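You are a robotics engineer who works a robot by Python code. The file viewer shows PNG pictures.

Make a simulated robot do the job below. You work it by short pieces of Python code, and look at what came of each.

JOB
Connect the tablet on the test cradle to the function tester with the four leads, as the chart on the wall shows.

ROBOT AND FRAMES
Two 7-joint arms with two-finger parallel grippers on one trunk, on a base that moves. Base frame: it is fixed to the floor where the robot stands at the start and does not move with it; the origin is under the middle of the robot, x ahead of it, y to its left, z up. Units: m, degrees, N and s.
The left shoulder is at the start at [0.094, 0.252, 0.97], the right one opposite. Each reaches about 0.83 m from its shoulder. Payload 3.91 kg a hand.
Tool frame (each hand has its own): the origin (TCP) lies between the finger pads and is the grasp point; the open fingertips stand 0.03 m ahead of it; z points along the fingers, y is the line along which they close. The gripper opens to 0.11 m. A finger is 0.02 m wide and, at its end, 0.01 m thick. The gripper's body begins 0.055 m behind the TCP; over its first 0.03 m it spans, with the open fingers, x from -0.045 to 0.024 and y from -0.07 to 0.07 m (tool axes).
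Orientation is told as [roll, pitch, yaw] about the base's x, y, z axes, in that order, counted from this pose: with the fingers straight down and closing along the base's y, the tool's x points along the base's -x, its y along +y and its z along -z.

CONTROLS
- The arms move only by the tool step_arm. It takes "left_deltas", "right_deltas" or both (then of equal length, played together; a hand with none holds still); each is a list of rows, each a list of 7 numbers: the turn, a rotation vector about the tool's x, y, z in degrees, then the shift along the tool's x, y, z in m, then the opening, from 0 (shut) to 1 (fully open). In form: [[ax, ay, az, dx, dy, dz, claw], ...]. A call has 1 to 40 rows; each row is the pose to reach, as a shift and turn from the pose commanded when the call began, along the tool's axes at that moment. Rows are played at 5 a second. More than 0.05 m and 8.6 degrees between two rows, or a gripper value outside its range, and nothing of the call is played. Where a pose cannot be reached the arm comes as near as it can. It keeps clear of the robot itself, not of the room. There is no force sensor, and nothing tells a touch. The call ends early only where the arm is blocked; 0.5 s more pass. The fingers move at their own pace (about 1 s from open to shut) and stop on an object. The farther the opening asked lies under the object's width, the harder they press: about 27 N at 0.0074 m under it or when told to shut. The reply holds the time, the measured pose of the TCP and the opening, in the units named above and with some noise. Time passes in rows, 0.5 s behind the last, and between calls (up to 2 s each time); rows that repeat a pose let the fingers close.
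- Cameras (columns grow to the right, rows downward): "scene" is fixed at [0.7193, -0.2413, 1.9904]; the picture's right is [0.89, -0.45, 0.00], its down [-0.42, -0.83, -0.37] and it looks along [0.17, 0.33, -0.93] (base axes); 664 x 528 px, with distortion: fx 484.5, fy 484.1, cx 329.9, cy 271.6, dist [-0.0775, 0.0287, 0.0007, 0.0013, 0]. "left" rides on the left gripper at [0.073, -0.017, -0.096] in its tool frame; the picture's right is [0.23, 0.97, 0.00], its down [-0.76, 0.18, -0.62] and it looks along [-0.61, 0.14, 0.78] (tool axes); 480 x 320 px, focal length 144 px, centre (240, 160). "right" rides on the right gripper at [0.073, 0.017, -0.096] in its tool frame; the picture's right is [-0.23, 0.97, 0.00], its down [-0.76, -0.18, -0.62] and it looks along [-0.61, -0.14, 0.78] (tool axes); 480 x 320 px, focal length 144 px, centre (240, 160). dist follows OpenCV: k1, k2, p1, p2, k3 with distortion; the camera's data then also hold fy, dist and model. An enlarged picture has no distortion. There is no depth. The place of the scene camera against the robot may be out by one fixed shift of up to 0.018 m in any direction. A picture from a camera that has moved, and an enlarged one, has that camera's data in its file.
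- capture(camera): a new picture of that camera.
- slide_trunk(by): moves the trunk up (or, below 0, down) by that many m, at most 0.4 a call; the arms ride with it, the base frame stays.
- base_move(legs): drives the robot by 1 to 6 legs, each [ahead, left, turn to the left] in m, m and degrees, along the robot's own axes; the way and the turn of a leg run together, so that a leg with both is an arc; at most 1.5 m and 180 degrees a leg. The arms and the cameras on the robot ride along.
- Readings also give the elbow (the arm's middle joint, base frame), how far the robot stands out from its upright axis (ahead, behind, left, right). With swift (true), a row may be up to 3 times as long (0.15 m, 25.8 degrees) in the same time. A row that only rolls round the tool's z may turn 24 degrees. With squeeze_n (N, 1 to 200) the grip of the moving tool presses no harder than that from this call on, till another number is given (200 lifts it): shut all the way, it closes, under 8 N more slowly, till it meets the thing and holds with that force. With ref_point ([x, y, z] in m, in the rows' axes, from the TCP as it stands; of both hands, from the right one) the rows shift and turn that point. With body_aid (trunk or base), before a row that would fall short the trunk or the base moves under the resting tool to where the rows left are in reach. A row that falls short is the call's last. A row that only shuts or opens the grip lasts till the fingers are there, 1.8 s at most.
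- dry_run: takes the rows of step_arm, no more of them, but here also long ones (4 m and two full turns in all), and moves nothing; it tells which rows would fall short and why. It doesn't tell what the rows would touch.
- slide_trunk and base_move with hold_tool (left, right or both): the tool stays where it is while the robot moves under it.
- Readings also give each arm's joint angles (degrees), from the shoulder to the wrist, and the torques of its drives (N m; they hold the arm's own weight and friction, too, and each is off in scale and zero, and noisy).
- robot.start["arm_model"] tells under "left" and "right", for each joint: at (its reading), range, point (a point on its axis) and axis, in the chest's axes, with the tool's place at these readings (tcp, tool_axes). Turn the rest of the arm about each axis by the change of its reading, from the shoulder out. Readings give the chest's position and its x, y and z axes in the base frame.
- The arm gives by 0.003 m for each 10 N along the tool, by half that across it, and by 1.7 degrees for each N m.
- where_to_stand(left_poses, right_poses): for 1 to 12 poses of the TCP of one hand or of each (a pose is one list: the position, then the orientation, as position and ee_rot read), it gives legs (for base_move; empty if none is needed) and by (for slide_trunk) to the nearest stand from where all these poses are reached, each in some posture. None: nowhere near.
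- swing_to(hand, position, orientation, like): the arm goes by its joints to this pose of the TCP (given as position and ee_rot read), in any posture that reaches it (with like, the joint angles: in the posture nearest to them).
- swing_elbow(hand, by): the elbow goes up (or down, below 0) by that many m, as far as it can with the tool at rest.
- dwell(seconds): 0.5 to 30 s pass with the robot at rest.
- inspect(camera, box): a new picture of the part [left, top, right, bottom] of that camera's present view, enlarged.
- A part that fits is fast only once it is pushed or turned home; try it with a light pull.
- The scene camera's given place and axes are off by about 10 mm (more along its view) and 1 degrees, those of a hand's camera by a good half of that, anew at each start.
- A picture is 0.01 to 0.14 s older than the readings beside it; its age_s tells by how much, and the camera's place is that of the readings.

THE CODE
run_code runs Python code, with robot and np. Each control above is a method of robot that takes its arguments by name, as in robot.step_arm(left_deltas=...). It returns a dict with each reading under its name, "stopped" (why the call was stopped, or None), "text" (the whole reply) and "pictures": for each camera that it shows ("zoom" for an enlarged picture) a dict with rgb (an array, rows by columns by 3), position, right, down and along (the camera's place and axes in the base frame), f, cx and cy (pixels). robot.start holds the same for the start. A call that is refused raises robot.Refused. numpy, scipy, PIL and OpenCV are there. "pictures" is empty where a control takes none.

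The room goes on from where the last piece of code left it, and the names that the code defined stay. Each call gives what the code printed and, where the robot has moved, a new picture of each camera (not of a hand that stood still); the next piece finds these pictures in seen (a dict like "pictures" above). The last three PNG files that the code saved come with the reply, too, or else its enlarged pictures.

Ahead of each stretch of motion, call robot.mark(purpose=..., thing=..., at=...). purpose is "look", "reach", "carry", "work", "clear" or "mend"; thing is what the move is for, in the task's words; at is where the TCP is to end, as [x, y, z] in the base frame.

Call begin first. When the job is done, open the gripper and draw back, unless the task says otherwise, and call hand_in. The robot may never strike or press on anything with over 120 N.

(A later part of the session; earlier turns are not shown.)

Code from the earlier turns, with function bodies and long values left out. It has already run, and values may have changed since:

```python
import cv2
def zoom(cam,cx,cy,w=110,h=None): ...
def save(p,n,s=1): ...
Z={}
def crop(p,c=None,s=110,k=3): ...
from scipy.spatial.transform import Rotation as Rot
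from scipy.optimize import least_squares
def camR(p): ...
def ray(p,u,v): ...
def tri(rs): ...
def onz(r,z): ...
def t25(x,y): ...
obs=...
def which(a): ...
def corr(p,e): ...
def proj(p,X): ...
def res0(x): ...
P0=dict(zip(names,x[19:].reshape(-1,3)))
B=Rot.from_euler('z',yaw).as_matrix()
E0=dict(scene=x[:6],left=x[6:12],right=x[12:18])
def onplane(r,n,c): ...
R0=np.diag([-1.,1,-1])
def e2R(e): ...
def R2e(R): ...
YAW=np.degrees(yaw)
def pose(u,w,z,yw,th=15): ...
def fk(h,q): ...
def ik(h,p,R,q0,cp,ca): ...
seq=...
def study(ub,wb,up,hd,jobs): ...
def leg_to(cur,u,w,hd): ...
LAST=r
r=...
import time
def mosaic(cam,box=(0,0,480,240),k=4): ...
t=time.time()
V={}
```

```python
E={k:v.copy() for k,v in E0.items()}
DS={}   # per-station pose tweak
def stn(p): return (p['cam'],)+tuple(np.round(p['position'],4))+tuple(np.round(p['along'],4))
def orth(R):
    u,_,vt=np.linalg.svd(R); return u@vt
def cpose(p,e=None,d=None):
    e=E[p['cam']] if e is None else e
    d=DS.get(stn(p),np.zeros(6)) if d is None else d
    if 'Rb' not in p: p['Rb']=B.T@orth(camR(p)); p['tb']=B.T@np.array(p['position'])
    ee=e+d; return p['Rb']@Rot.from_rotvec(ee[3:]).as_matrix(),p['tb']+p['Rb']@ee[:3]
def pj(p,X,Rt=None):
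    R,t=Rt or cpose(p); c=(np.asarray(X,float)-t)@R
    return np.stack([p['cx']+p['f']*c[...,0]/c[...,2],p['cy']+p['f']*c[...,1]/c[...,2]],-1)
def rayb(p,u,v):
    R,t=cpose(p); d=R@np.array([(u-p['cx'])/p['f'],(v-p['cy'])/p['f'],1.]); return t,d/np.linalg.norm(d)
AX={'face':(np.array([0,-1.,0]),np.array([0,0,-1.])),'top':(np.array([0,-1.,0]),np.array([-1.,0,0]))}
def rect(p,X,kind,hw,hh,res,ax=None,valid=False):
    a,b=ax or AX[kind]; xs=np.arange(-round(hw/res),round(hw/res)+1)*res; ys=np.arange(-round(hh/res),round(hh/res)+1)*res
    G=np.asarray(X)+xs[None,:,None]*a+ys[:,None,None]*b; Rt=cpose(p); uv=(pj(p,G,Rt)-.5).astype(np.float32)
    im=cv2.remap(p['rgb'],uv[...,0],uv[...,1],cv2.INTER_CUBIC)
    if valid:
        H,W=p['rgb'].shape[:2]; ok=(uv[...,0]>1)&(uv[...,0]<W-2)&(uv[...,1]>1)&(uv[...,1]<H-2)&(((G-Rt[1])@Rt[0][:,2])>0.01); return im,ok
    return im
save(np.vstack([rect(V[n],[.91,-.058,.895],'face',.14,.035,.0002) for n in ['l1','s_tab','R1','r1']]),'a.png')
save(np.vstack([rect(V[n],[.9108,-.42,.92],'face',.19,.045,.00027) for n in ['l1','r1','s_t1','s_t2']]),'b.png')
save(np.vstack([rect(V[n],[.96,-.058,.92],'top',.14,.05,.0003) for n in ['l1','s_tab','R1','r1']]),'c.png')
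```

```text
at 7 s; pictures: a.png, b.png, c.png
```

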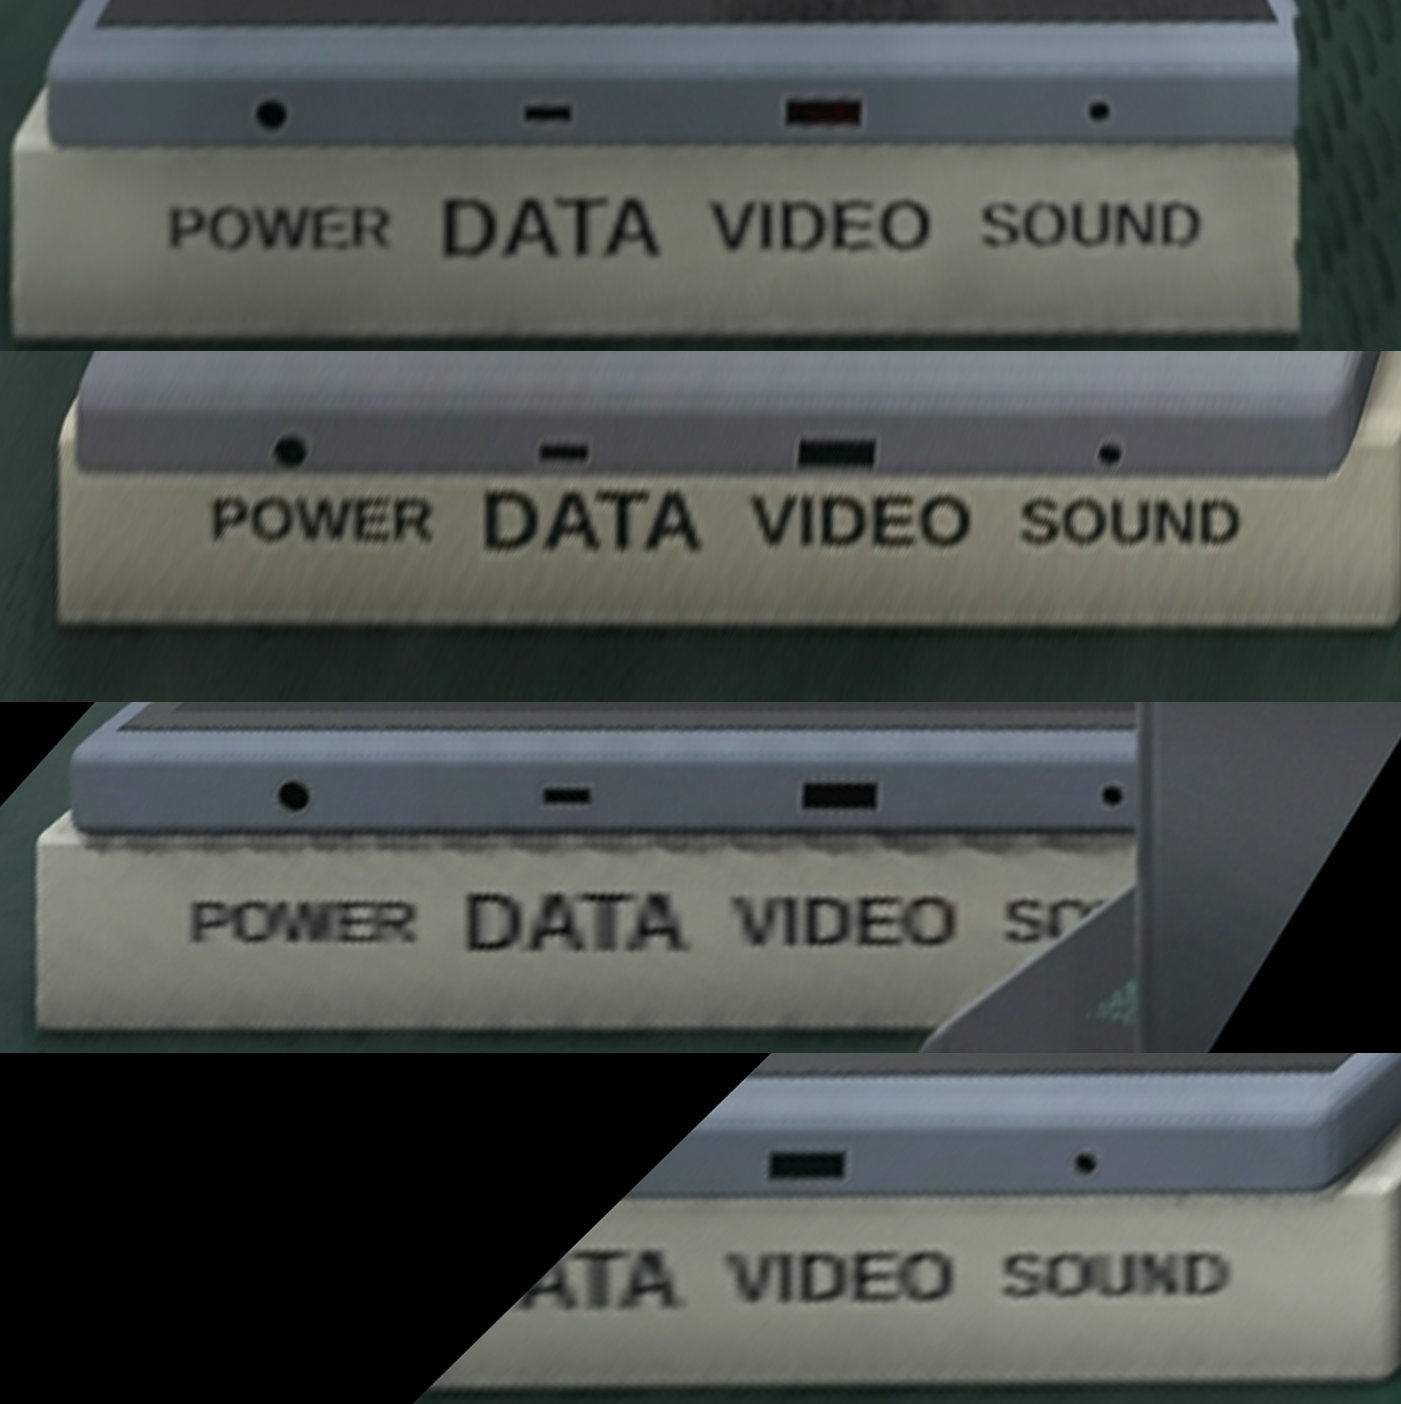

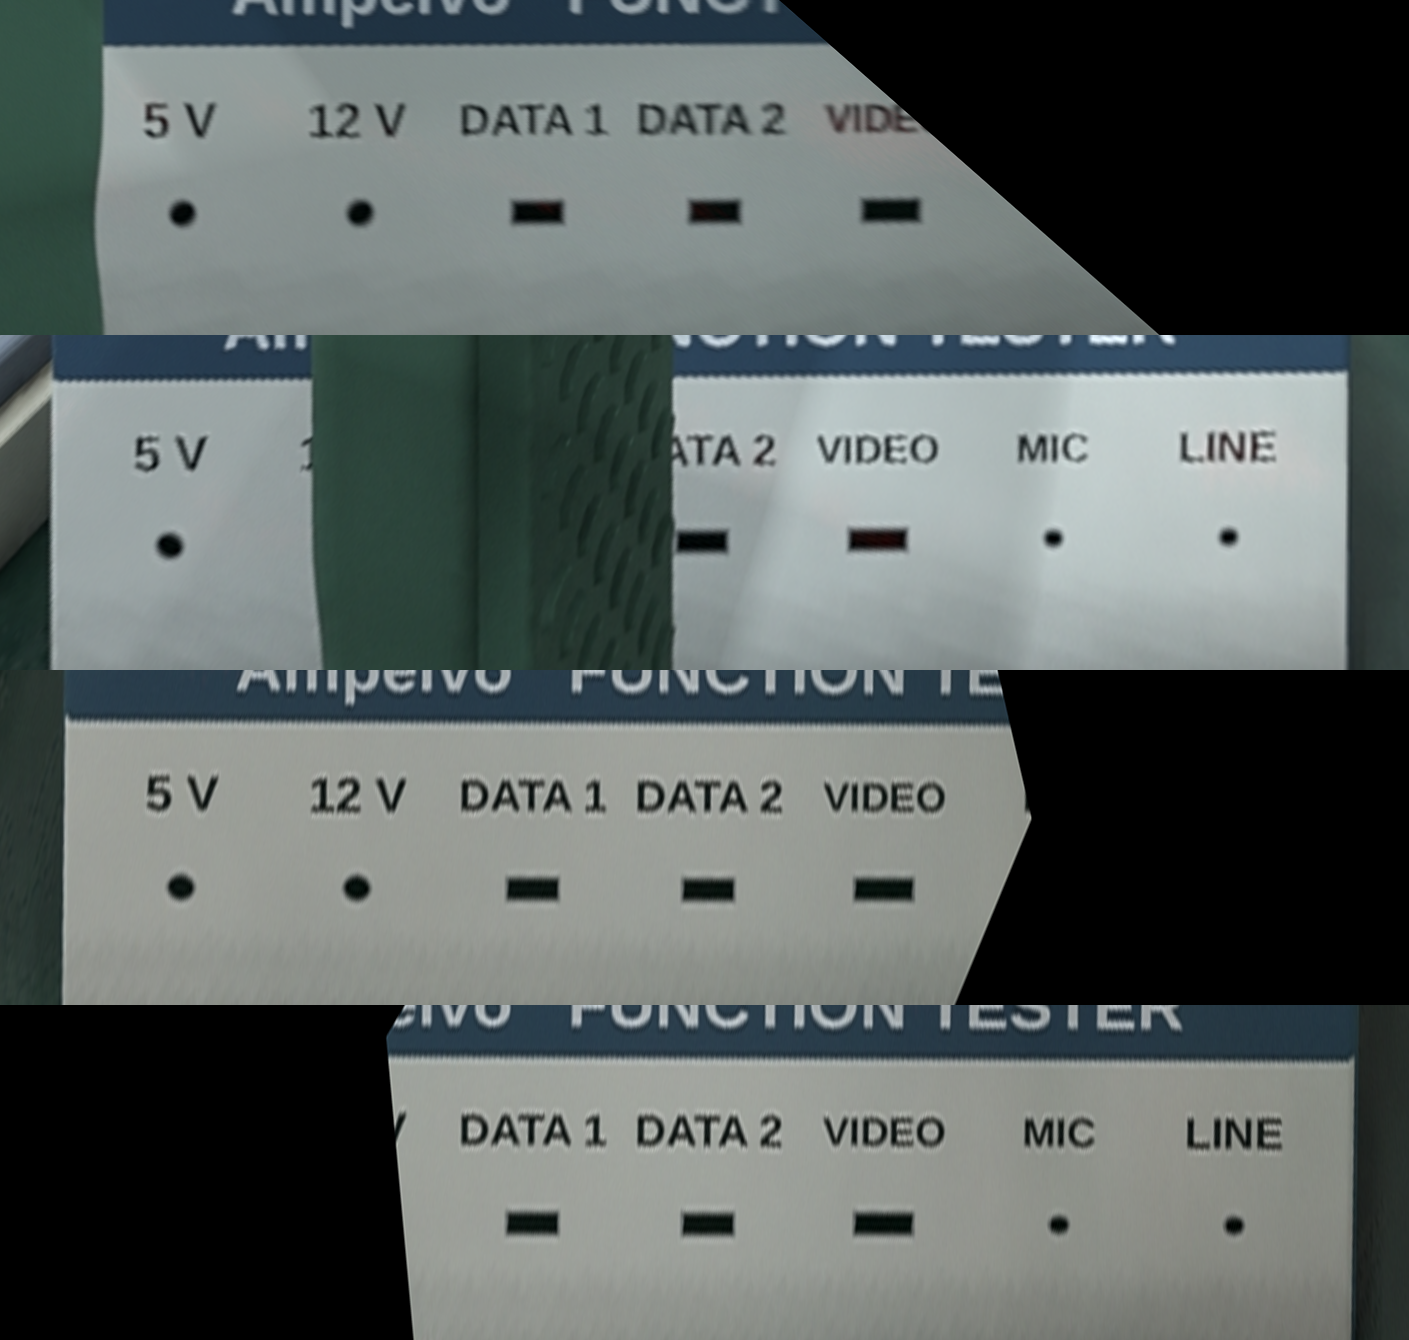

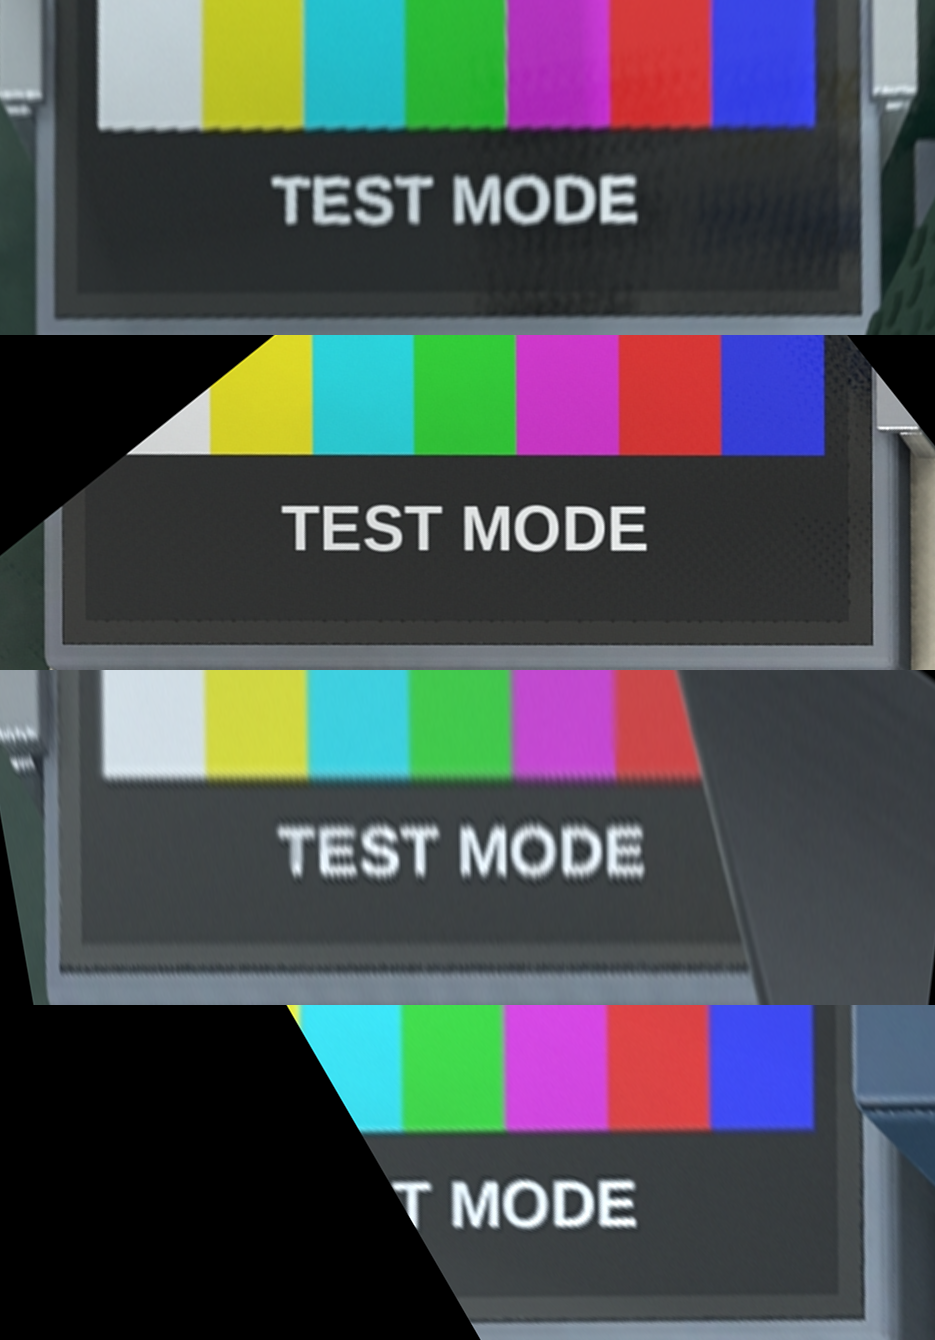

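```python
from scipy import ndimage as ndi
LM={}
SZ={'POWER':(6,6,1),'DATA':(9.2,3.2,0),'VIDEO':(15,5.4,0),'SOUND':(4.1,4.1,1),'5V':(6.4,6.4,1),'12V':(6.4,6.4,1),'D1':(13.5,5.6,0),'D2':(13.5,5.6,0),'TVIDEO':(15.3,5.6,0),'MIC':(4.3,4.3,1),'LINE':(4.3,4.3,1)}
for n in SZ: LM[n]=dict(X=P0[n]@B,kind='face',grp='A' if n in('POWER','DATA','VIDEO','SOUND') else 'C',sock=True)
def addT(n,view,kind,X,hw,hh,grp,X0=None):
    uv=pj(V[view],X); LM[n]=dict(X=np.array(X if X0 is None else X0,float),kind=kind,grp=grp,sock=False,ref=(view,uv),hw=hw,hh=hh)
for i,x in enumerate([225,335,500,605,765,875,1035,1145]):
    X=np.array([.91,-.058-(x-700)*.0002,.895-(227-175)*.0002]); addT('lab%d'%i,'l1','face',X,.013,.008,'B',onplane(rayb(V['l1'],*pj(V['l1'],X)),np.array([1.,0,0]),.914))
for n,view,x,y in [('t5','l1',180,121),('t12','l1',357,121),('tD1','l1',533,121),('tD2','l1',712,121),('tV','r1',878,449-335),('tM','r1',1052,448-335),('tL','r1',1227,447-335)]:
    addT(n,view,'face',[.9108,-.42-(x-704)*.00027,.92-(y-167)*.00027],.016,.008,'C')
for i,x in enumerate([210,312,414,517,619,722,825]): addT('bar%d'%(i+1),'s_scr','top',[.96-(455-335-167)*.0003,-.058-(x-467)*.0003,.92],.008,.008,'S')
addT('bar0','s_scr','top',[.96-(455-335-167)*.0003,-.058-(108-467)*.0003,.92],.008,.008,'S')
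for i,x in enumerate([320,400,510,605]): addT('txt%d'%i,'s_tab','top',[.96-(528-335-167)*.0003,-.058-(x-467)*.0003,.92],.015,.010,'S')
def pxsize(p,X,kind):
    a,b=AX[kind]; u=pj(p,[X,X+a*.001,X+b*.001]); s=np.linalg.svd(np.array([u[1]-u[0],u[2]-u[0]]))[1]; return s  # px per mm
def findsock(p,n,srch=.004):
    L=LM[n]; X=L['X']; w,h,c=SZ[n]; res=.0001
    im,ok=rect(p,X,'face',w/2000+srch+.002,h/2000+srch+.002,res,valid=True); g=cv2.GaussianBlur(im.astype(np.float32).mean(2),(0,0),1)
    yy,xx=np.mgrid[-round(h*5+15):round(h*5+15)+1,-round(w*5+15):round(w*5+15)+1]
    m=((xx**2+yy**2<=(w*5)**2) if c else (abs(xx)<=w*5)&(abs(yy)<=h*5)).astype(np.float32)
    sc=cv2.matchTemplate(g,cv2.GaussianBlur(1-m,(0,0),3),cv2.TM_CCOEFF_NORMED); j,i=np.unravel_index(sc.argmax(),sc.shape)
    H,W=m.shape
    if sc.max()<.9 or not ok[j:j+H,i:i+W].all(): return None
    q=g[j:j+H,i:i+W]; lo=np.median(q[ndi.binary_erosion(m>0,iterations=8)]); ring=~ndi.binary_dilation(m>0,iterations=9); hi=np.median(q[ring])
    if hi<lo+20 or np.percentile(q[ring],3)<lo+.62*(hi-lo): return None
    wt=np.clip(((hi+lo)/2-q)/(hi-lo)*3+.5,0,1)
    cx=i+W//2+(wt*xx).sum()/wt.sum()-g.shape[1]//2; cy=j+H//2+(wt*yy).sum()/wt.sum()-g.shape[0]//2
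    a,b=AX['face']; return pj(p,X+a*cx*res+b*cy*res),sc.max(),(wt.sum(1).max()*.1,wt.sum(0).max()*.1)
def findT(p,n,srch=.004):
    L=LM[n]; X=L['X']; kind=L['kind']; a,b=AX[kind]; nrm=np.cross(a,b); res=.0002
    pr=V[L['ref'][0]]; Xr=onplane(rayb(pr,*L['ref'][1]),nrm,nrm@X)
    T,okT=rect(pr,Xr,kind,L['hw'],L['hh'],res,valid=True); im,ok=rect(p,X,kind,L['hw']+srch,L['hh']+srch,res,valid=True)
    if not okT.all(): return None
    def pre(x):
        x=x.astype(np.float32); x=x if n.startswith('bar') else x.mean(2); return cv2.GaussianBlur(x,(0,0),2.5)
    sc=cv2.matchTemplate(pre(im),pre(T),cv2.TM_CCOEFF_NORMED); j,i=np.unravel_index(sc.argmax(),sc.shape); H,W=T.shape[:2]
    if sc.max()<.9 or not ok[j:j+H,i:i+W].all() or min(i,j)<1 or j>sc.shape[0]-2 or i>sc.shape[1]-2: return None
    gx=(sc[j,i+1]-sc[j,i-1])/2; gy=(sc[j+1,i]-sc[j-1,i])/2; Hh=np.array([[sc[j,i+1]+sc[j,i-1]-2*sc[j,i],(sc[j+1,i+1]+sc[j-1,i-1]-sc[j+1,i-1]-sc[j-1,i+1])/4],[0,sc[j+1,i]+sc[j-1,i]-2*sc[j,i]]]); Hh[1,0]=Hh[0,1]
    dx,dy=-np.linalg.solve(Hh,[gx,gy])
    if max(abs(dx),abs(dy))>1.2: return None
    return pj(p,X+a*(i+dx-sc.shape[1]//2)*res+b*(j+dy-sc.shape[0]//2)*res),sc.max(),None
OB={}
def match(vn,srch=.004,verb=True):
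    p=V[vn]; R,t=cpose(p); o={}
    for n,L in LM.items():
        if (L['X']-t)@R[:,2]<.02: continue
        uv=pj(p,L['X']); H,W=p['rgb'].shape[:2]
        if not(0<uv[0]<W and 0<uv[1]<H): continue
        a,b=AX[L['kind']]; d=(L['X']-t)/np.linalg.norm(L['X']-t)
        if abs(d@np.cross(a,b))<.2: continue
        f=(findsock if L['sock'] else findT)(p,n,srch)
        if f is not None: o[n]=f[0]
    OB[vn]=o
    if verb: print(vn,list(o))
for vn in ['l1','r1','R1','L2','s_tab','s_scr','s_t1','s_t2']: match(vn,.008)
```

```text
l1 ['POWER', 'DATA', 'VIDEO', 'SOUND', '5V', '12V', 'D1', 'D2', 'TVIDEO', 'lab0', 'lab1', 'lab2', 'lab3', 'lab4', 'lab5', 'lab6', 'lab7', 't5', 't12', 'tD1', 'tD2', 'bar1', 'bar2', 'bar3', 'bar4', 'bar5', 'bar6', 'bar7', 'bar0', 'txt0', 'txt1', 'txt2', 'txt3']
r1 ['VIDEO', 'SOUND', '5V', 'TVIDEO', 'MIC', 'LINE', 'lab4', 'lab5', 'lab6', 'lab7', 't5', 'tV', 'tM', 'tL', 'bar4', 'bar5', 'bar6', 'bar7', 'txt2', 'txt3']
R1 ['POWER', 'DATA', 'VIDEO', 'SOUND', 'lab0', 'lab1', 'lab2', 'lab3', 'lab4', 'lab5', 'bar1', 'bar2', 'bar3', 'bar4', 'bar5', 'bar0', 'txt0', 'txt1', 'txt2', 'txt3']
L2 ['lab0']
s_tab ['POWER', 'DATA', 'VIDEO', 'SOUND', 'lab0', 'lab1', 'lab2', 'lab3', 'lab4', 'lab5', 'lab6', 'lab7', 'bar1', 'bar2', 'bar3', 'bar4', 'bar5', 'bar6', 'bar7', 'txt0', 'txt1', 'txt2', 'txt3']
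s_scr ['POWER', 'DATA', 'VIDEO', 'lab0', 'lab1', 'lab2', 'lab3', 'lab4', 'bar1', 'bar2', 'bar3', 'bar4', 'bar5', 'bar6', 'bar7', 'bar0', 'txt0', 'txt1', 'txt2', 'txt3']
s_t1 ['5V', '12V', 'D1', 'D2', 'TVIDEO', 't5', 't12', 'tD1', 'tD2', 'tV']
s_t2 ['D1', 'D2', 'TVIDEO', 'MIC', 'LINE', 'tD1', 'tD2', 'tV', 'tM', 'tL']
at 7 s; pictures: none, as the robot has not moved
```

```python
MAN={}  # hand-picked points: name -> list of (view,u,v)
for n in ['redLtip','yelLtip','whLtip','blueLtip','whRtip','yelRtip','redRtip','yelRrear','yelLrear','yelLfront','redLrear']: MAN[n]=list(obs[n])
for n,o in {'redLtip':('l1',890/.8,452.5/.8),'yelLtip':('l1',1345/.8,54/.8),'blueLtip':('l1',1129/.8,316/.8),'yelRtip':('r1',826/.8,76.5/.8),'redRtip':('r1',742/.8,459/.8)}.items(): MAN[n].append(o)
MAN['blueRtip']=obs['blueRtip']+[('r1',835/.8,288/.8)]
MX={n:P0[n]@B for n in MAN}
SPOS,SROT=.0003,.0006
GP=dict(uA=.9095,yA=0.,zA=.9114,uB=.914,uC=.9108,yC=0.,zC=.9063,zS=.92)
def BA(verb=True,cov=False):
    ln=[n for n in LM if sum(n in o for o in OB.values())>=2]; mn=list(MAN); cams=['scene','left','right']
    vs=sorted(set(OB)|{o[0] for n in mn for o in MAN[n]}); st=sorted({stn(V[v]) for v in vs if V[v]['cam']!='scene'}); gk=list(GP)
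    x0=np.concatenate([E[c] for c in cams]+[DS.get(s,np.zeros(6)) for s in st]+[LM[n]['X'] for n in ln]+[MX[n] for n in mn]+[[GP[k] for k in gk]])
    i1=18+6*len(st); i2=i1+3*(len(ln)+len(mn)); idx={n:i for i,n in enumerate(ln+mn)}
    per={}
    for v in vs:
        o=[(idx[n],uv,.35*V[v].get('sg',1)) for n,uv in OB.get(v,{}).items() if n in idx]+[(idx[n],np.array(q[1:]),1.2) for n in mn for q in MAN[n] if q[0]==v]
        if o: per[v]=(np.array([a[0] for a in o]),np.array([a[1] for a in o]),np.array([a[2] for a in o]))
    grp=np.array([LM[n]['grp'] for n in ln]); sock=np.array([LM[n]['sock'] for n in ln])
    def f(x,det=False):
        P=x[i1:i2].reshape(-1,3); g=dict(zip(gk,x[i2:])); r=[]; D={}
        for v,(ii,uv,sg) in per.items():
            p=V[v]; e=x[6*cams.index(p['cam']):][:6]; d=np.zeros(6) if p['cam']=='scene' else x[18+6*st.index(stn(p)):][:6]
            Rt=cpose(p,e,d); q=pj(p,P[ii],Rt)-uv; D[v]=q
            s2=np.sqrt(sg**2+(.00005*p['f']/((P[ii]-Rt[1])@Rt[0][:,2]))**2)[:,None]; q=q/s2
            r.append((np.sign(q)*np.sqrt(2*4*(np.sqrt(1+q*q/4)-1))).ravel())
        if det: return D
        Q=P[:len(ln)]
        for G,u,y,w0 in (('A','uA','yA',-.058),('B','uB','yA',-.058),('C','uC','yC',-.42)):
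            m=grp==G; r.append((Q[m,0]-g[u]+g[y]*(Q[m,1]-w0))/np.where((sock[m])|(G=='B'),.00005,.0003))
        r.append((Q[(grp=='A'),2]-g['zA'])/.00003); r.append((Q[(grp=='C')&sock,2]-g['zC'])/.00003); r.append((Q[grp=='S',2]-g['zS'])/.00005)
        r+=[x[:3]/.012,x[3:6]/.012,x[6:9]/.004,x[9:12]/.007,x[12:15]/.004,x[15:18]/.007,(x[18:i1].reshape(-1,6)/([SPOS]*3+[SROT]*3)).ravel()]
        return np.concatenate(r)
    s=least_squares(f,x0,x_scale=.001,method='lm',max_nfev=20000); x=s.x
    for i,c in enumerate(cams): E[c]=x[6*i:6*i+6].copy()
    for i,k in enumerate(st): DS[k]=x[18+6*i:24+6*i].copy()
    P=x[i1:i2].reshape(-1,3)
    for n in ln: LM[n]['X']=P[idx[n]].copy()
    for n in mn: MX[n]=P[idx[n]].copy()
    GP.update(dict(zip(gk,x[i2:])))
    if verb:
        sd=np.sqrt(np.diag(np.linalg.inv(s.jac.T@s.jac)))
        print('cost',round(2*s.cost,1),'dof',len(s.fun)-len(x))
        for i,c in enumerate(cams): print(c,np.round(E[c]*1000,2),'+-',np.round(sd[6*i:6*i+6]*1000,2))
        print({k:(round(float(GP[k]),5),round(float(a)*1000,2)) for k,a in zip(gk,sd[i2:])})
        D=f(x,True); print({v:(len(q),round(float(np.sqrt((q**2).mean())),2),round(float(abs(q).max()),1)) for v,q in D.items()})
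        if verb>1:
            for k in st: print(k[0],[v for v in vs if stn(V[v])==k],np.round(DS[k]*1000,2))
BA()
for vn in list(OB): match(vn,.003,False)
BA(2)
for n in SZ: print(n,LM[n]['X'])
for n in MX: print(n,MX[n])
```

```text
cost 68.0 dof 231
scene [-10.44  -7.04  14.9  -18.89  13.07   3.74] +- [3.45 3.36 4.1  2.27 2.04 2.5 ]
left [-2.29 -6.11 -1.48  0.19  0.44  5.17] +- [2.03 2.41 2.46 2.16 1.77 2.15]
right [ 0.8   4.93 -1.04 -9.57 -0.69 -4.91] +- [3.2  2.81 2.79 1.72 1.93 2.07]
{'uA': (0.90451, 1.73), 'yA': (0.00636, 2.69), 'zA': (0.91357, 3.0), 'uB': (0.90887, 1.74), 'uC': (0.90675, 2.48), 'yC': (0.00597, 2.66), 'zC': (0.91346, 2.98), 'zS': (0.92371, 3.01)}
{'L1': (4, 0.22, 0.3), 'L2': (4, 0.43, 0.9), 'L3': (3, 0.33, 0.6), 'R1': (22, 0.4, 1.9), 'R2': (3, 0.69, 1.1), 'blueL': (1, 1.39, 1.9), 'blueR': (1, 0.2, 0.3), 'l1': (36, 0.27, 1.2), 'r1': (23, 0.18, 0.8), 'redL': (2, 0.87, 1.6), 'redR': (1, 0.4, 0.5), 's_scr': (20, 0.07, 0.2), 's_t1': (10, 0.12, 0.3), 's_t2': (10, 0.1, 0.2), 's_tab': (23, 0.08, 0.3), 'whL': (1, 0.03, 0.0), 'whR': (1, 0.11, 0.1), 'yelL': (3, 0.35, 0.7), 'yelR': (2, 0.44, 0.7)}
cost 67.0 dof 231
scene [-10.28  -7.12  14.89 -18.95  12.93   3.79] +- [3.45 3.36 4.1  2.27 2.04 2.5 ]
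left [-2.28 -6.06 -1.5   0.29  0.47  5.21] +- [2.03 2.41 2.46 2.15 1.77 2.15]
right [ 0.78  4.87 -1.02 -9.69 -0.63 -4.89] +- [3.2  2.81 2.79 1.72 1.93 2.07]
{'uA': (0.90451, 1.73), 'yA': (0.00633, 2.69), 'zA': (0.91358, 3.0), 'uB': (0.90887, 1.74), 'uC': (0.90675, 2.48), 'yC': (0.00596, 2.66), 'zC': (0.91346, 2.98), 'zS': (0.92372, 3.01)}
{'L1': (4, 0.22, 0.3), 'L2': (4, 0.42, 0.9), 'L3': (3, 0.33, 0.6), 'R1': (22, 0.39, 1.9), 'R2': (3, 0.68, 1.1), 'blueL': (1, 1.38, 1.9), 'blueR': (1, 0.21, 0.3), 'l1': (36, 0.27, 1.2), 'r1': (23, 0.18, 0.8), 'redL': (2, 0.86, 1.6), 'redR': (1, 0.39, 0.5), 's_scr': (20, 0.07, 0.2), 's_t1': (10, 0.12, 0.3), 's_t2': (10, 0.1, 0.2), 's_tab': (23, 0.08, 0.3), 'whL': (1, 0.03, 0.0), 'whR': (1, 0.1, 0.1), 'yelL': (3, 0.36, 0.7), 'yelR': (2, 0.43, 0.7)}
left ['L1', 'L2', 'L3'] [ 0.   -0.24  0.27  0.52  0.35 -0.08]
left ['l1'] [-0.02  0.21 -0.28 -0.52 -0.35  0.12]
right ['R1', 'R2'] [ 0.02  0.01 -0.04 -0.22  0.01 -0.49]
right ['r1'] [-0.01  0.01  0.03  0.14 -0.01  0.46]
POWER [0.904  0.0212 0.9136]
DATA [ 0.9044 -0.0328  0.9136]
VIDEO [ 0.9047 -0.0866  0.9136]
SOUND [ 0.905  -0.1406  0.9136]
5V [ 0.9059 -0.2784  0.9135]
12V [ 0.9062 -0.3253  0.9135]
D1 [ 0.9064 -0.3722  0.9135]
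D2 [ 0.9067 -0.4192  0.9135]
TVIDEO [ 0.907  -0.4661  0.9135]
MIC [ 0.9073 -0.5129  0.9135]
LINE [ 0.9076 -0.5598  0.9135]
redLtip [0.8411 0.0435 0.8706]
yelLtip [0.6158 0.1743 0.8691]
whLtip [0.5621 0.0895 0.8684]
blueLtip [0.7298 0.1495 0.871 ]
whRtip [ 0.5661 -0.5547  0.8668]
yelRtip [ 0.6204 -0.4816  0.8688]
redRtip [ 0.8418 -0.6035  0.8693]
yelRrear [ 0.6203 -0.4407  0.8684]
yelLrear [0.6163 0.1332 0.8681]
yelLfront [0.6158 0.161  0.8696]
redLrear [0.8407 0.0066 0.8704]
blueRtip [ 0.7286 -0.4968  0.8618]
at 7 s; pictures: none, as the robot has not moved
```

```python
from scipy.interpolate import CubicSpline, PchipInterpolator
MNT={}
for h,sg in (('left',1),('right',-1)):
    MNT[h]=(orth(np.array([[sg*.2274,.9738,0],[-.7612,sg*.1778,-.6236],[-.6073,sg*.1418,.7817]]).T),np.array([.0729,-sg*.017,-.0961]))
def tool_of(p,tweak=True):
    # tool pose (bench axes) from a hand picture's camera data
    h=p['cam']; R,t=cpose(p,np.zeros(6),None if tweak else np.zeros(6)); Rt=R@MNT[h][0].T; return t-Rt@MNT[h][1],Rt
def now(h):
    p=robot.capture(camera=h)['pictures'][h]; p['cam']=h; return tool_of(p,False)
def Rb(yw,th,ro=0): return Rot.from_euler('z',yw,degrees=True).as_matrix()@Rot.from_euler('x',ro,degrees=True).as_matrix()@Rot.from_euler('y',-th,degrees=True).as_matrix()@R0
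def angs(R):
    a=Rot.from_matrix(R@R0.T).as_euler('ZXY',degrees=True); return np.array([a[0],-a[2],a[1]])
CLAW={'left':1.,'right':1.}
def rows_for(h,wps,start=None,vmax=.035,wmax=7.5,claw=None,minrows=2):
    # wps: list of (pos,(yaw,tilt,roll)); claw: (end value, from fraction, to fraction)
    p0,Rs=start or now(h)
    K=np.array([np.r_[p0,angs(Rs)]]+[np.r_[p,a] for p,a in wps])
    seg=np.maximum(np.linalg.norm(np.diff(K[:,:3],axis=0),axis=1)/vmax,np.linalg.norm(np.diff(K[:,3:],axis=0),axis=1)/wmax)+1e-6
    s=np.r_[0,np.cumsum(seg)]; sp=PchipInterpolator(s,K) if len(K)>2 else (lambda t:K[0]+(K[1]-K[0])*(np.asarray(t)[...,None]/s[-1]))
    tt=np.linspace(0,s[-1],400); Q=sp(tt); dl=np.maximum(np.linalg.norm(np.diff(Q[:,:3],axis=0),axis=1)/vmax,np.linalg.norm(np.diff(Q[:,3:],axis=0),axis=1)/wmax); L=np.r_[0,np.cumsum(dl+1e-9)]
    n=max(minrows,int(np.ceil(L[-1]+1.6))); v=np.minimum(1,np.minimum(np.arange(1,n+1)/2.,np.arange(n,0,-1)/3.)); fr=np.cumsum(v)/v.sum()
    Q=sp(np.interp(fr*L[-1],L,tt)); rows=[]
    for q,f_ in zip(Q,fr):
        c=CLAW[h] if claw is None else CLAW[h]+(claw[0]-CLAW[h])*np.clip((f_-claw[1])/(claw[2]-claw[1]),0,1)
        rows.append([float(x) for x in np.r_[np.degrees(Rot.from_matrix(Rs.T@Rb(*q[3:])).as_rotvec()),Rs.T@(q[:3]-p0),c]])
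    return rows
LOG=[]
def show(r,h):
    print('t',r['time'],'stopped',r['stopped'],'gap',r[h+'_finger_gap'],'q',r[h+'_joint angles'],'tau',r[h+'_joint torques'],'chest',r['chest position'])
    p,R=now(h); print(' cam-derived',p,angs(R),' reading',np.array(r[h+'_position'])@B)
def play(h,rows,**kw):
    global LAST
    r=robot.step_arm(**{h+'_deltas':rows},**kw); CLAW[h]=rows[-1][6]; LAST=r; LOG.append((h,rows,{k:v for k,v in r.items() if k!='pictures'})); show(r,h)
    if r['stopped']: print(r['text'])
    return r
def dry(h,rows): print(len(rows),'rows:',robot.dry_run(**{h+'_deltas':rows})['text'])
def mark(purpose,thing,p): robot.mark(purpose=purpose,thing=thing,at=[float(x) for x in B@np.asarray(p)])
def tcp_for(G,a,off=.0285): return np.asarray(G)-Rb(*a)[:,2]*off
for h in MNT: p,R=now(h); print(p,angs(R),np.array(LAST[h+'_position'])@B)
a=(90,15,0); g=tcp_for([.841,.020,.870],a)
dry('left',rows_for('left',[(np.array([.815,-.02,.99]),(45,12,0)),(g+[0,0,.04],a),(g,a),(tcp_for([.875,.021,.9136],(0,15,0)),(0,15,0)),(tcp_for([.89,-.14,.9136],(0,15,0)),(0,15,0))],vmax=.045,wmax=12))
a=(-90,15,0); g=tcp_for([.842,-.58,.870],a)
dry('right',rows_for('right',[(g+[0,0,.04],a),(g,a),(tcp_for([.893,-.278,.9136],(0,15,0)),(0,15,0))],vmax=.045,wmax=12))
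```

```text
[ 0.7663 -0.0539  1.0561] [-3.5288  0.0235 -0.1174] [ 0.7667 -0.054   1.0578]
[ 0.705  -0.5386  1.1141] [-3.4693  0.0281 -0.1462] [ 0.706  -0.5388  1.1145]
22 rows: every row is in reach
19 rows: every row is in reach
at 7 s; pictures: scene
```

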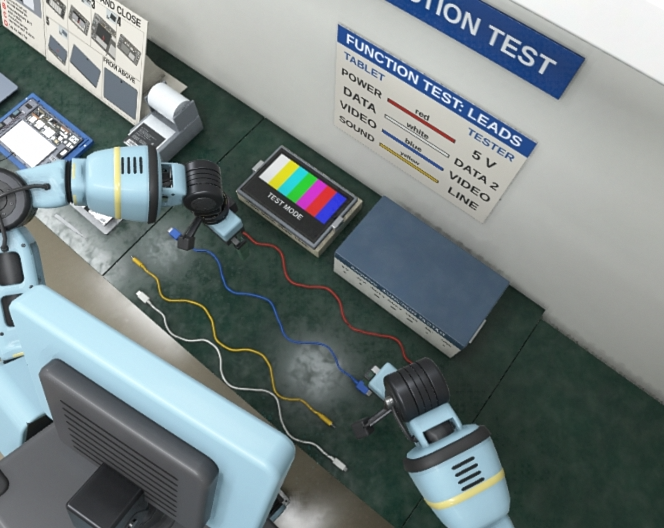

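```python
a=(90,15,0); g=tcp_for([.841,.020,.870],a)
mark('reach','red lead, tablet end',g)
r=play('left',rows_for('left',[(np.array([.812,-.02,.985]),(45,12,0))],claw=(.7,0,1)))
V['l2']=mosaic('left'); match('l2'); BA(2); save(V['l2'],'a.png',.8)
```

```text
t 9.0 stopped None gap 0.0768 q [-27.4, 135.6, 35.3, 101.9, 100.6, -62.2, 93.0] tau [17.14, 4.21, 6.21, -3.62, -0.15, -0.01, -0.09] chest [0.416, -0.1907, 1.1738]
 cam-derived [ 0.813  -0.0209  0.9859] [44.9993 11.7675  0.0335]  reading [ 0.813  -0.0213  0.9847]
l2 ['POWER', 'VIDEO', 'SOUND', 'lab0', 'lab1', 'lab3', 'lab4', 'lab5', 'lab6', 'lab7', 'bar3', 'bar4', 'bar5', 'bar6', 'bar7', 'bar0', 'txt1', 'txt2', 'txt3']
cost 77.8 dof 269
scene [-12.81  -7.87  16.99 -18.21  13.53   4.07] +- [2.31 2.5  3.45 1.92 1.68 1.96]
left [-0.4  -5.75 -1.54 -1.4  -0.55  5.37] +- [0.89 1.8  1.97 1.15 1.43 1.68]
right [ 3.63  4.83 -2.03 -9.98 -0.78 -4.36] +- [1.64 2.37 1.93 1.45 1.66 1.59]
{'uA': (0.90418, 0.71), 'yA': (0.00575, 2.1), 'zA': (0.91542, 2.59), 'uB': (0.90856, 0.72), 'uC': (0.90625, 1.31), 'yC': (0.00542, 2.08), 'zC': (0.91524, 2.59), 'zS': (0.92552, 2.6)}
{'L1': (4, 0.23, 0.4), 'L2': (4, 0.42, 0.8), 'L3': (3, 0.38, 0.7), 'R1': (22, 0.39, 1.8), 'R2': (3, 0.68, 1.1), 'blueL': (1, 1.16, 1.6), 'blueR': (1, 0.21, 0.3), 'l1': (36, 0.26, 1.2), 'l2': (19, 0.11, 0.3), 'r1': (23, 0.2, 1.0), 'redL': (2, 0.89, 1.6), 'redR': (1, 0.44, 0.5), 's_scr': (20, 0.08, 0.2), 's_t1': (10, 0.12, 0.3), 's_t2': (10, 0.1, 0.2), 's_tab': (23, 0.08, 0.3), 'whL': (1, 0.04, 0.1), 'whR': (1, 0.14, 0.2), 'yelL': (3, 0.44, 0.8), 'yelR': (2, 0.45, 0.7)}
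left ['L1', 'L2', 'L3'] [-0.02 -0.18  0.26  0.42  0.34 -0.08]
left ['l1'] [-0.06  0.42 -0.54 -0.75 -0.26  0.12]
left ['l2'] [ 0.08 -0.27  0.27  0.32 -0.08  0.  ]
right ['R1', 'R2'] [-0.01  0.04 -0.01 -0.25 -0.08 -0.48]
right ['r1'] [ 0.03 -0.01  0.    0.18  0.07  0.44]
at 9 s; pictures: scene, left, a.png
```

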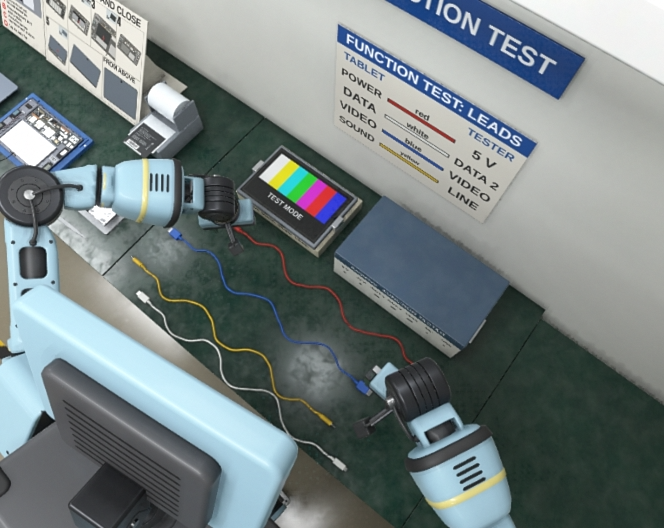

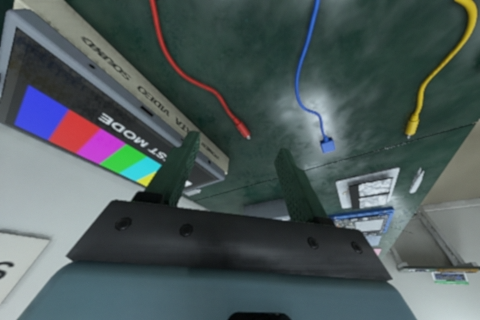

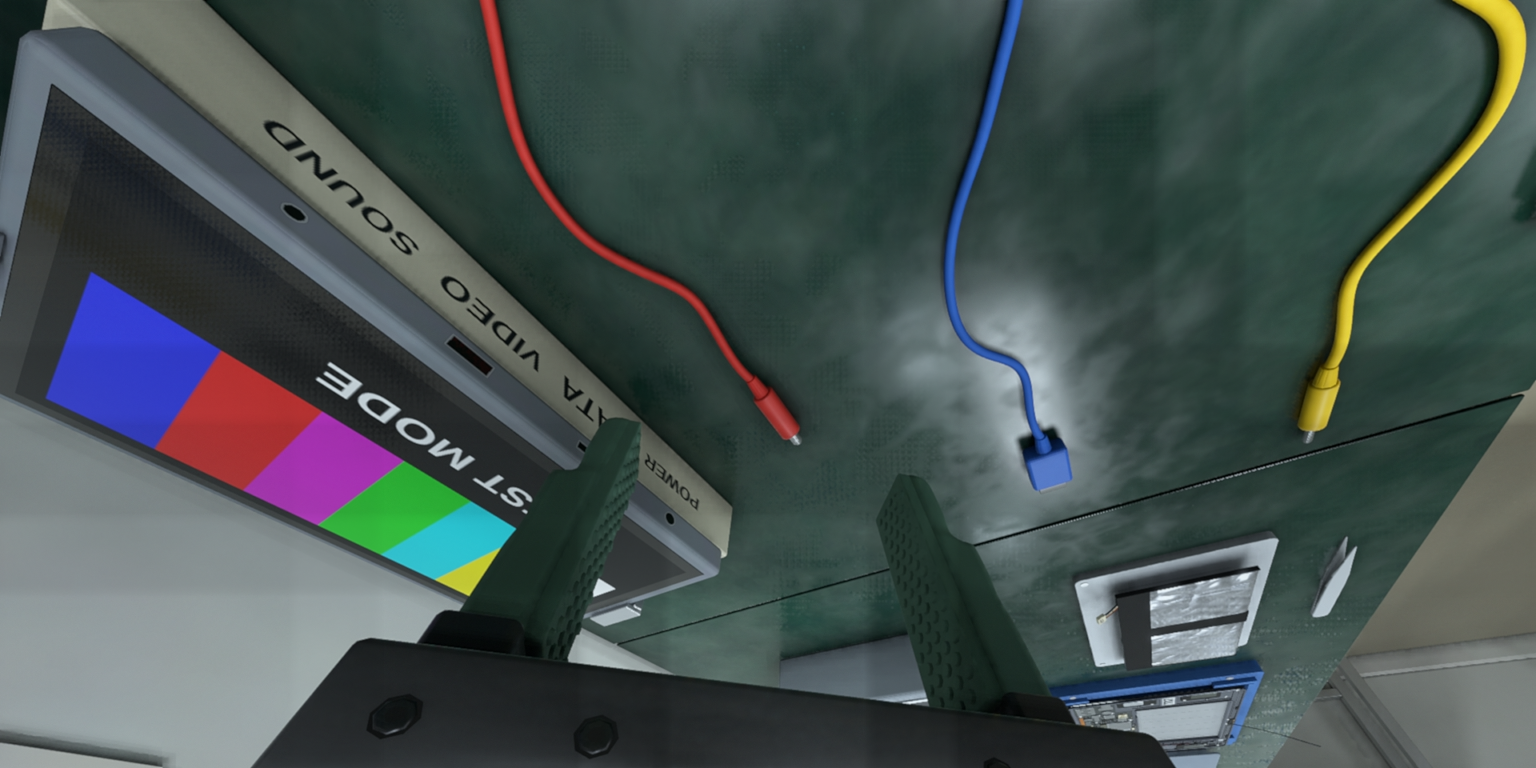

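```python
V['l1']['gap']=.1099; V['l2']['gap']=.0768; V['r1']['gap']=.11
def padview(vn,side,res=.0001,zc=.005,hz=.03):
    p=V[vn]; t,R=tool_of(p); X=t+R@[0,side*p['gap']/2,zc]
    im=rect(p,X,None,.016,hz,res,ax=(R[:,0],R[:,2])); im=np.clip(im.astype(float)*2.2,0,255).astype(np.uint8)
    for x in (-.01,0,.01): cv2.line(im,(round((x+.016)/res),0),(round((x+.016)/res),20),(255,0,0),1); cv2.line(im,(round((x+.016)/res),round((.029-zc+hz)/res)),(round((x+.016)/res),im.shape[0]),(255,0,0),1)
    cv2.line(im,(0,round((.03-zc+hz)/res)),(im.shape[1],round((.03-zc+hz)/res)),(255,0,0),1)
    return im
save(np.vstack([np.hstack([padview(v,s) for v in ('l1','l2') for s in (-1,1)]),np.hstack([padview('r1',s) for s in (-1,1,-1,1)])]),'a.png')
```

```text
at 9 s; pictures: a.png
```

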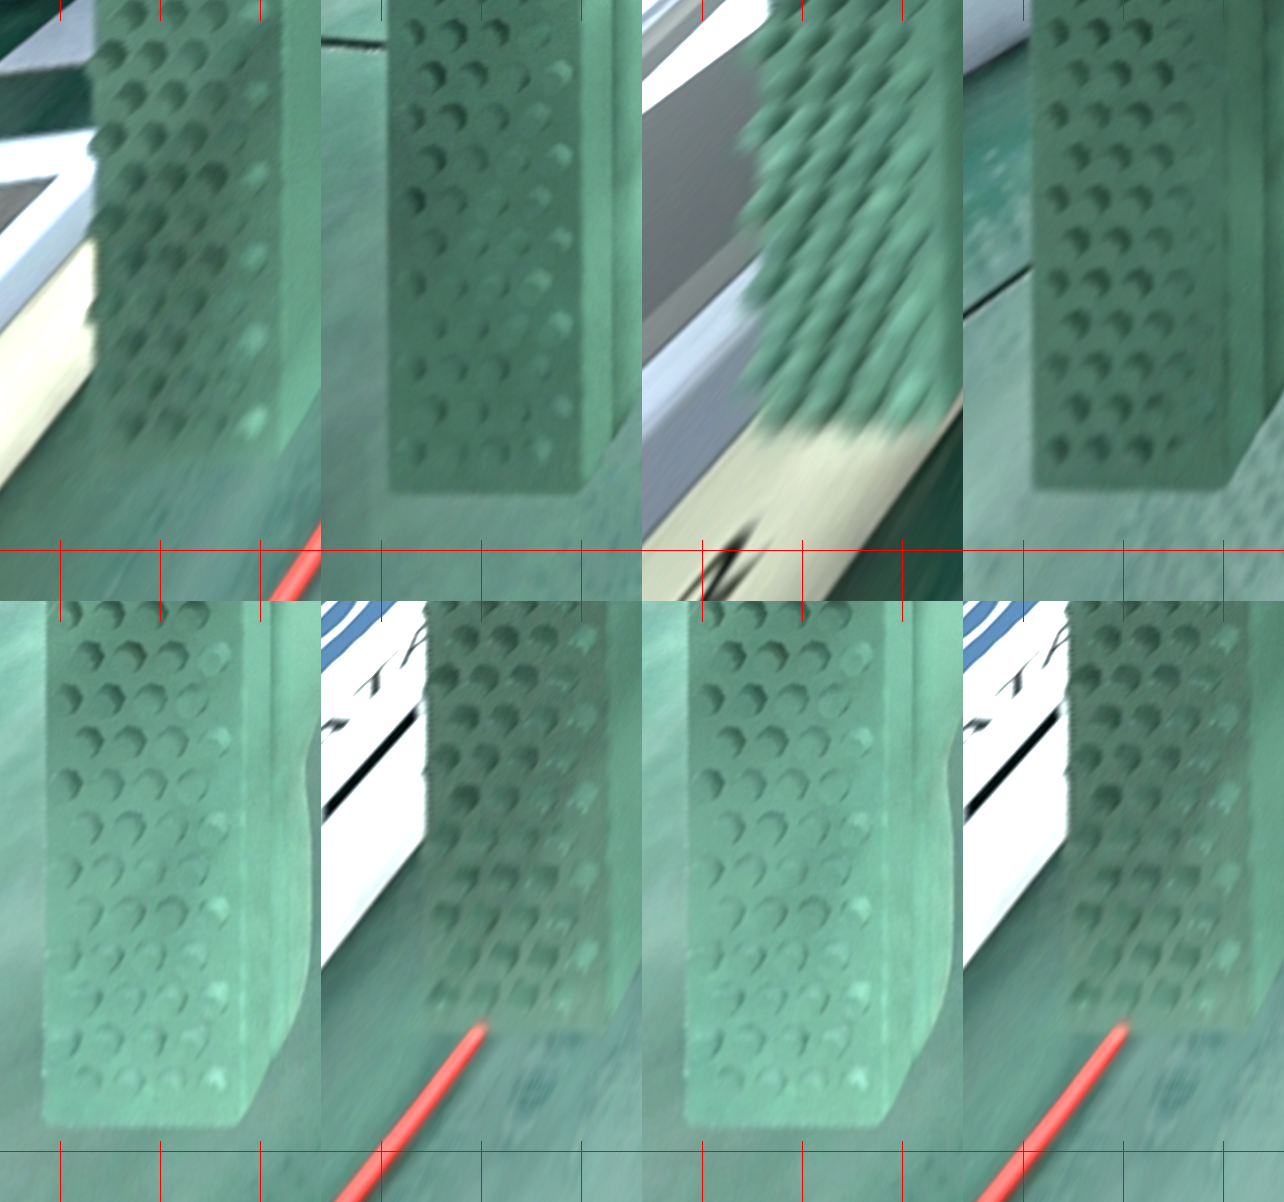

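```python
FING=[]  # (view, side, xsign, pixel, sigma)
def addpad(vn,side,xf,xr,zz,sg=.7):
    p=V[vn]; t,R=tool_of(p)
    for s,x in ((-1,xf),(1,xr)):
        if x is not None: FING.append((vn,side,s,pj(p,t+R@[x,side*p['gap']/2,zz]),sg))
addpad('l1',1,-.0093,.0100,.0244); addpad('l2',1,-.0091,.0103,.0240); addpad('l1',-1,-.0065,.0121,.0207,1.2); addpad('l2',-1,None,.0143,.0172,1.2)
addpad('r1',-1,-.0116,.0081,.0276); addpad('r1',1,-.0054,.0127,.0179,1.2)
GP.update(dl=.0012,zf=.0265,hwf=.0098)
def camtool(h,e=None):
    e=E[h] if e is None else e; return MNT[h][0]@Rot.from_rotvec(e[3:]).as_matrix(),MNT[h][1]+MNT[h][0]@e[:3]
import inspect as _i
def fingres(x,g):
    r=[]
    for vn,side,s,uv,sg in FING:
        p=V[vn]; e=x[6*['scene','left','right'].index(p['cam']):][:6]
        r.append((pj(p,[s*g['hwf'],side*(p['gap']/2+g['dl']),g['zf']],camtool(p['cam'],e))-uv)/sg)
    r.append([(g['zf']-.029)/.003]); return np.concatenate(r)
def BA(verb=True):
    ln=[n for n in LM if sum(n in o for o in OB.values())>=2]; mn=list(MAN); cams=['scene','left','right']
    vs=sorted({v for v in OB if OB[v]}|{o[0] for n in mn for o in MAN[n]}); st=sorted({stn(V[v]) for v in vs if V[v]['cam']!='scene'}); gk=list(GP)
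    x0=np.concatenate([E[c] for c in cams]+[DS.get(s,np.zeros(6)) for s in st]+[LM[n]['X'] for n in ln]+[MX[n] for n in mn]+[[GP[k] for k in gk]])
    i1=18+6*len(st); i2=i1+3*(len(ln)+len(mn)); idx={n:i for i,n in enumerate(ln+mn)}
    per={}
    for v in vs:
        o=[(idx[n],uv,.25*V[v].get('sg',1)) for n,uv in OB.get(v,{}).items() if n in idx]+[(idx[n],np.array(q[1:]),1.2) for n in mn for q in MAN[n] if q[0]==v]
        if o: per[v]=(np.array([a[0] for a in o]),np.array([a[1] for a in o]),np.array([a[2] for a in o]),cams.index(V[v]['cam']),None if V[v]['cam']=='scene' else st.index(stn(V[v])))
    grp=np.array([LM[n]['grp'] for n in ln]); sock=np.array([LM[n]['sock'] for n in ln])
    def f(x,det=False):
        P=x[i1:i2].reshape(-1,3); g=dict(zip(gk,x[i2:])); r=[]; D={}
        for v,(ii,uv,sg,ci,si) in per.items():
            p=V[v]; Rt=cpose(p,x[6*ci:6*ci+6],np.zeros(6) if si is None else x[18+6*si:24+6*si]); q=pj(p,P[ii],Rt)-uv; D[v]=q
            s2=np.sqrt(sg**2+(.00005*p['f']/((P[ii]-Rt[1])@Rt[0][:,2]))**2)[:,None]; q=q/s2
            r.append((q*np.sqrt(2/(1+np.sqrt(1+q*q/4)))).ravel())
        if det: return D
        Q=P[:len(ln)]
        for G,u,y,w0 in (('A','uA','yA',-.058),('B','uB','yA',-.058),('C','uC','yC',-.42)):
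            m=grp==G; r.append((Q[m,0]-g[u]+g[y]*(Q[m,1]-w0))/np.where((sock[m])|(G=='B'),.00005,.0003))
        r.append((Q[(grp=='A'),2]-g['zA'])/.00003); r.append((Q[(grp=='C')&sock,2]-g['zC'])/.00003); r.append((Q[grp=='S',2]-g['zS'])/.00005)
        r+=[fingres(x,g),x[:3]/.012,x[3:6]/.012,x[6:9]/.004,x[9:12]/.007,x[12:15]/.004,x[15:18]/.007,(x[18:i1].reshape(-1,6)/([SPOS]*3+[SROT]*3)).ravel()]
        return np.concatenate(r)
    x=x0.copy()
    for it in range(6):
        r0=f(x); J=np.empty((len(r0),len(x)))
        for i in range(len(x)):
            y=x.copy(); y[i]+=1e-7; J[:,i]=(f(y)-r0)/1e-7
        dx=-np.linalg.solve(J.T@J,J.T@r0); k=1.
        while (f(x+k*dx)**2).sum()>(r0**2).sum() and k>.01: k/=2
        x+=k*dx
        if abs(k*dx).max()<5e-6: break
    for i,c in enumerate(cams): E[c]=x[6*i:6*i+6].copy()
    for i,k in enumerate(st): DS[k]=x[18+6*i:24+6*i].copy()
    P=x[i1:i2].reshape(-1,3)
    for n in ln: LM[n]['X']=P[idx[n]].copy()
    for n in mn: MX[n]=P[idx[n]].copy()
    GP.update(dict(zip(gk,x[i2:])))
    if verb:
        sd=np.sqrt(np.diag(np.linalg.inv(J.T@J))); r0=f(x)
        print('cost',round((r0**2).sum(),1),'dof',len(r0)-len(x),'stations rms',np.round(np.sqrt((x[18:i1].reshape(-1,6)**2).mean(0))*1000,2),'fing',np.round(abs(fingres(x,GP)).max(),1))
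        for i,c in enumerate(cams): print(c,np.round(E[c]*1000,2),'+-',np.round(sd[6*i:6*i+6]*1000,2))
        print({k:(round(float(GP[k]),5),round(float(a)*1000,2)) for k,a in zip(gk,sd[i2:])})
        D=f(x,True); print({v:(len(D[v]),round(float(np.sqrt((D[v]**2).mean())),2),round(float(abs(D[v]).max()),1)) for v in list(OB)[-4:] if v in D})
        if verb>1:
            for k in st: print(k[0],[v for v in vs if stn(V[v])==k],np.round(DS[k]*1000,2))
SPOS,SROT=.0005,.0008
MAN['redLtip'].append(('l2',799/.8,443/.8)); MAN['yelLtip'].append(('l2',1308/.8,443/.8)); MAN['blueLtip'].append(('l2',1050/.8,488.5/.8))
BA(2)
for n in MX: print(n,MX[n])
for h in MNT: print(h,camtool(h)[1])
```

```text
cost 103.2 dof 295 stations rms [0.2  0.36 0.5  0.46 0.22 0.51] fing 0.4
scene [-13.12  -6.44  15.05 -18.11  14.09   4.6 ] +- [1.55 1.88 1.71 1.57 1.32 1.01]
left [ 0.19 -7.49 -0.54 -1.25 -1.36  5.41] +- [0.18 1.15 1.35 1.13 0.95 0.92]
right [ 1.97  3.43 -2.15 -9.72 -1.65 -4.26] +- [0.21 1.14 1.37 1.31 0.98 0.82]
{'uA': (0.90417, 0.58), 'yA': (0.00505, 1.13), 'zA': (0.91306, 1.78), 'uB': (0.90857, 0.59), 'uC': (0.90593, 0.71), 'yC': (0.00485, 1.07), 'zC': (0.91307, 1.79), 'zS': (0.9232, 1.79), 'dl': (0.00136, 0.29), 'zf': (0.0281, 1.85), 'hwf': (0.00982, 0.09)}
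{'s_scr': (20, 0.08, 0.2), 's_t1': (10, 0.1, 0.2), 's_t2': (10, 0.09, 0.2), 'l2': (22, 0.42, 2.1)}
left ['L1', 'L2', 'L3'] [ 0.05 -0.43  0.23  0.54  0.23  0.  ]
left ['l1'] [-0.4   0.63 -0.96 -0.79  0.08  0.36]
left ['l2'] [ 0.13 -0.24  0.3   0.2  -0.42 -0.18]
right ['R1', 'R2'] [ 0.01 -0.12 -0.07 -0.27  0.04 -0.75]
right ['r1'] [0.18 0.09 0.43 0.16 0.01 0.76]
redLtip [0.8408 0.0452 0.8698]
yelLtip [0.6158 0.1759 0.8687]
whLtip [0.5619 0.0916 0.8675]
blueLtip [0.7304 0.1524 0.8678]
whRtip [ 0.5651 -0.553   0.8668]
yelRtip [ 0.6195 -0.4799  0.8682]
redRtip [ 0.8408 -0.6021  0.869 ]
yelRrear [ 0.6196 -0.439   0.8676]
yelLrear [0.6161 0.1351 0.8673]
yelLfront [0.6156 0.1629 0.869 ]
redLrear [0.8404 0.0084 0.8696]
blueRtip [ 0.7278 -0.4953  0.8608]
left [ 0.079  -0.0182 -0.0919]
right [ 0.0711  0.0186 -0.0999]
at 9 s; pictures: none, as the robot has not moved
```

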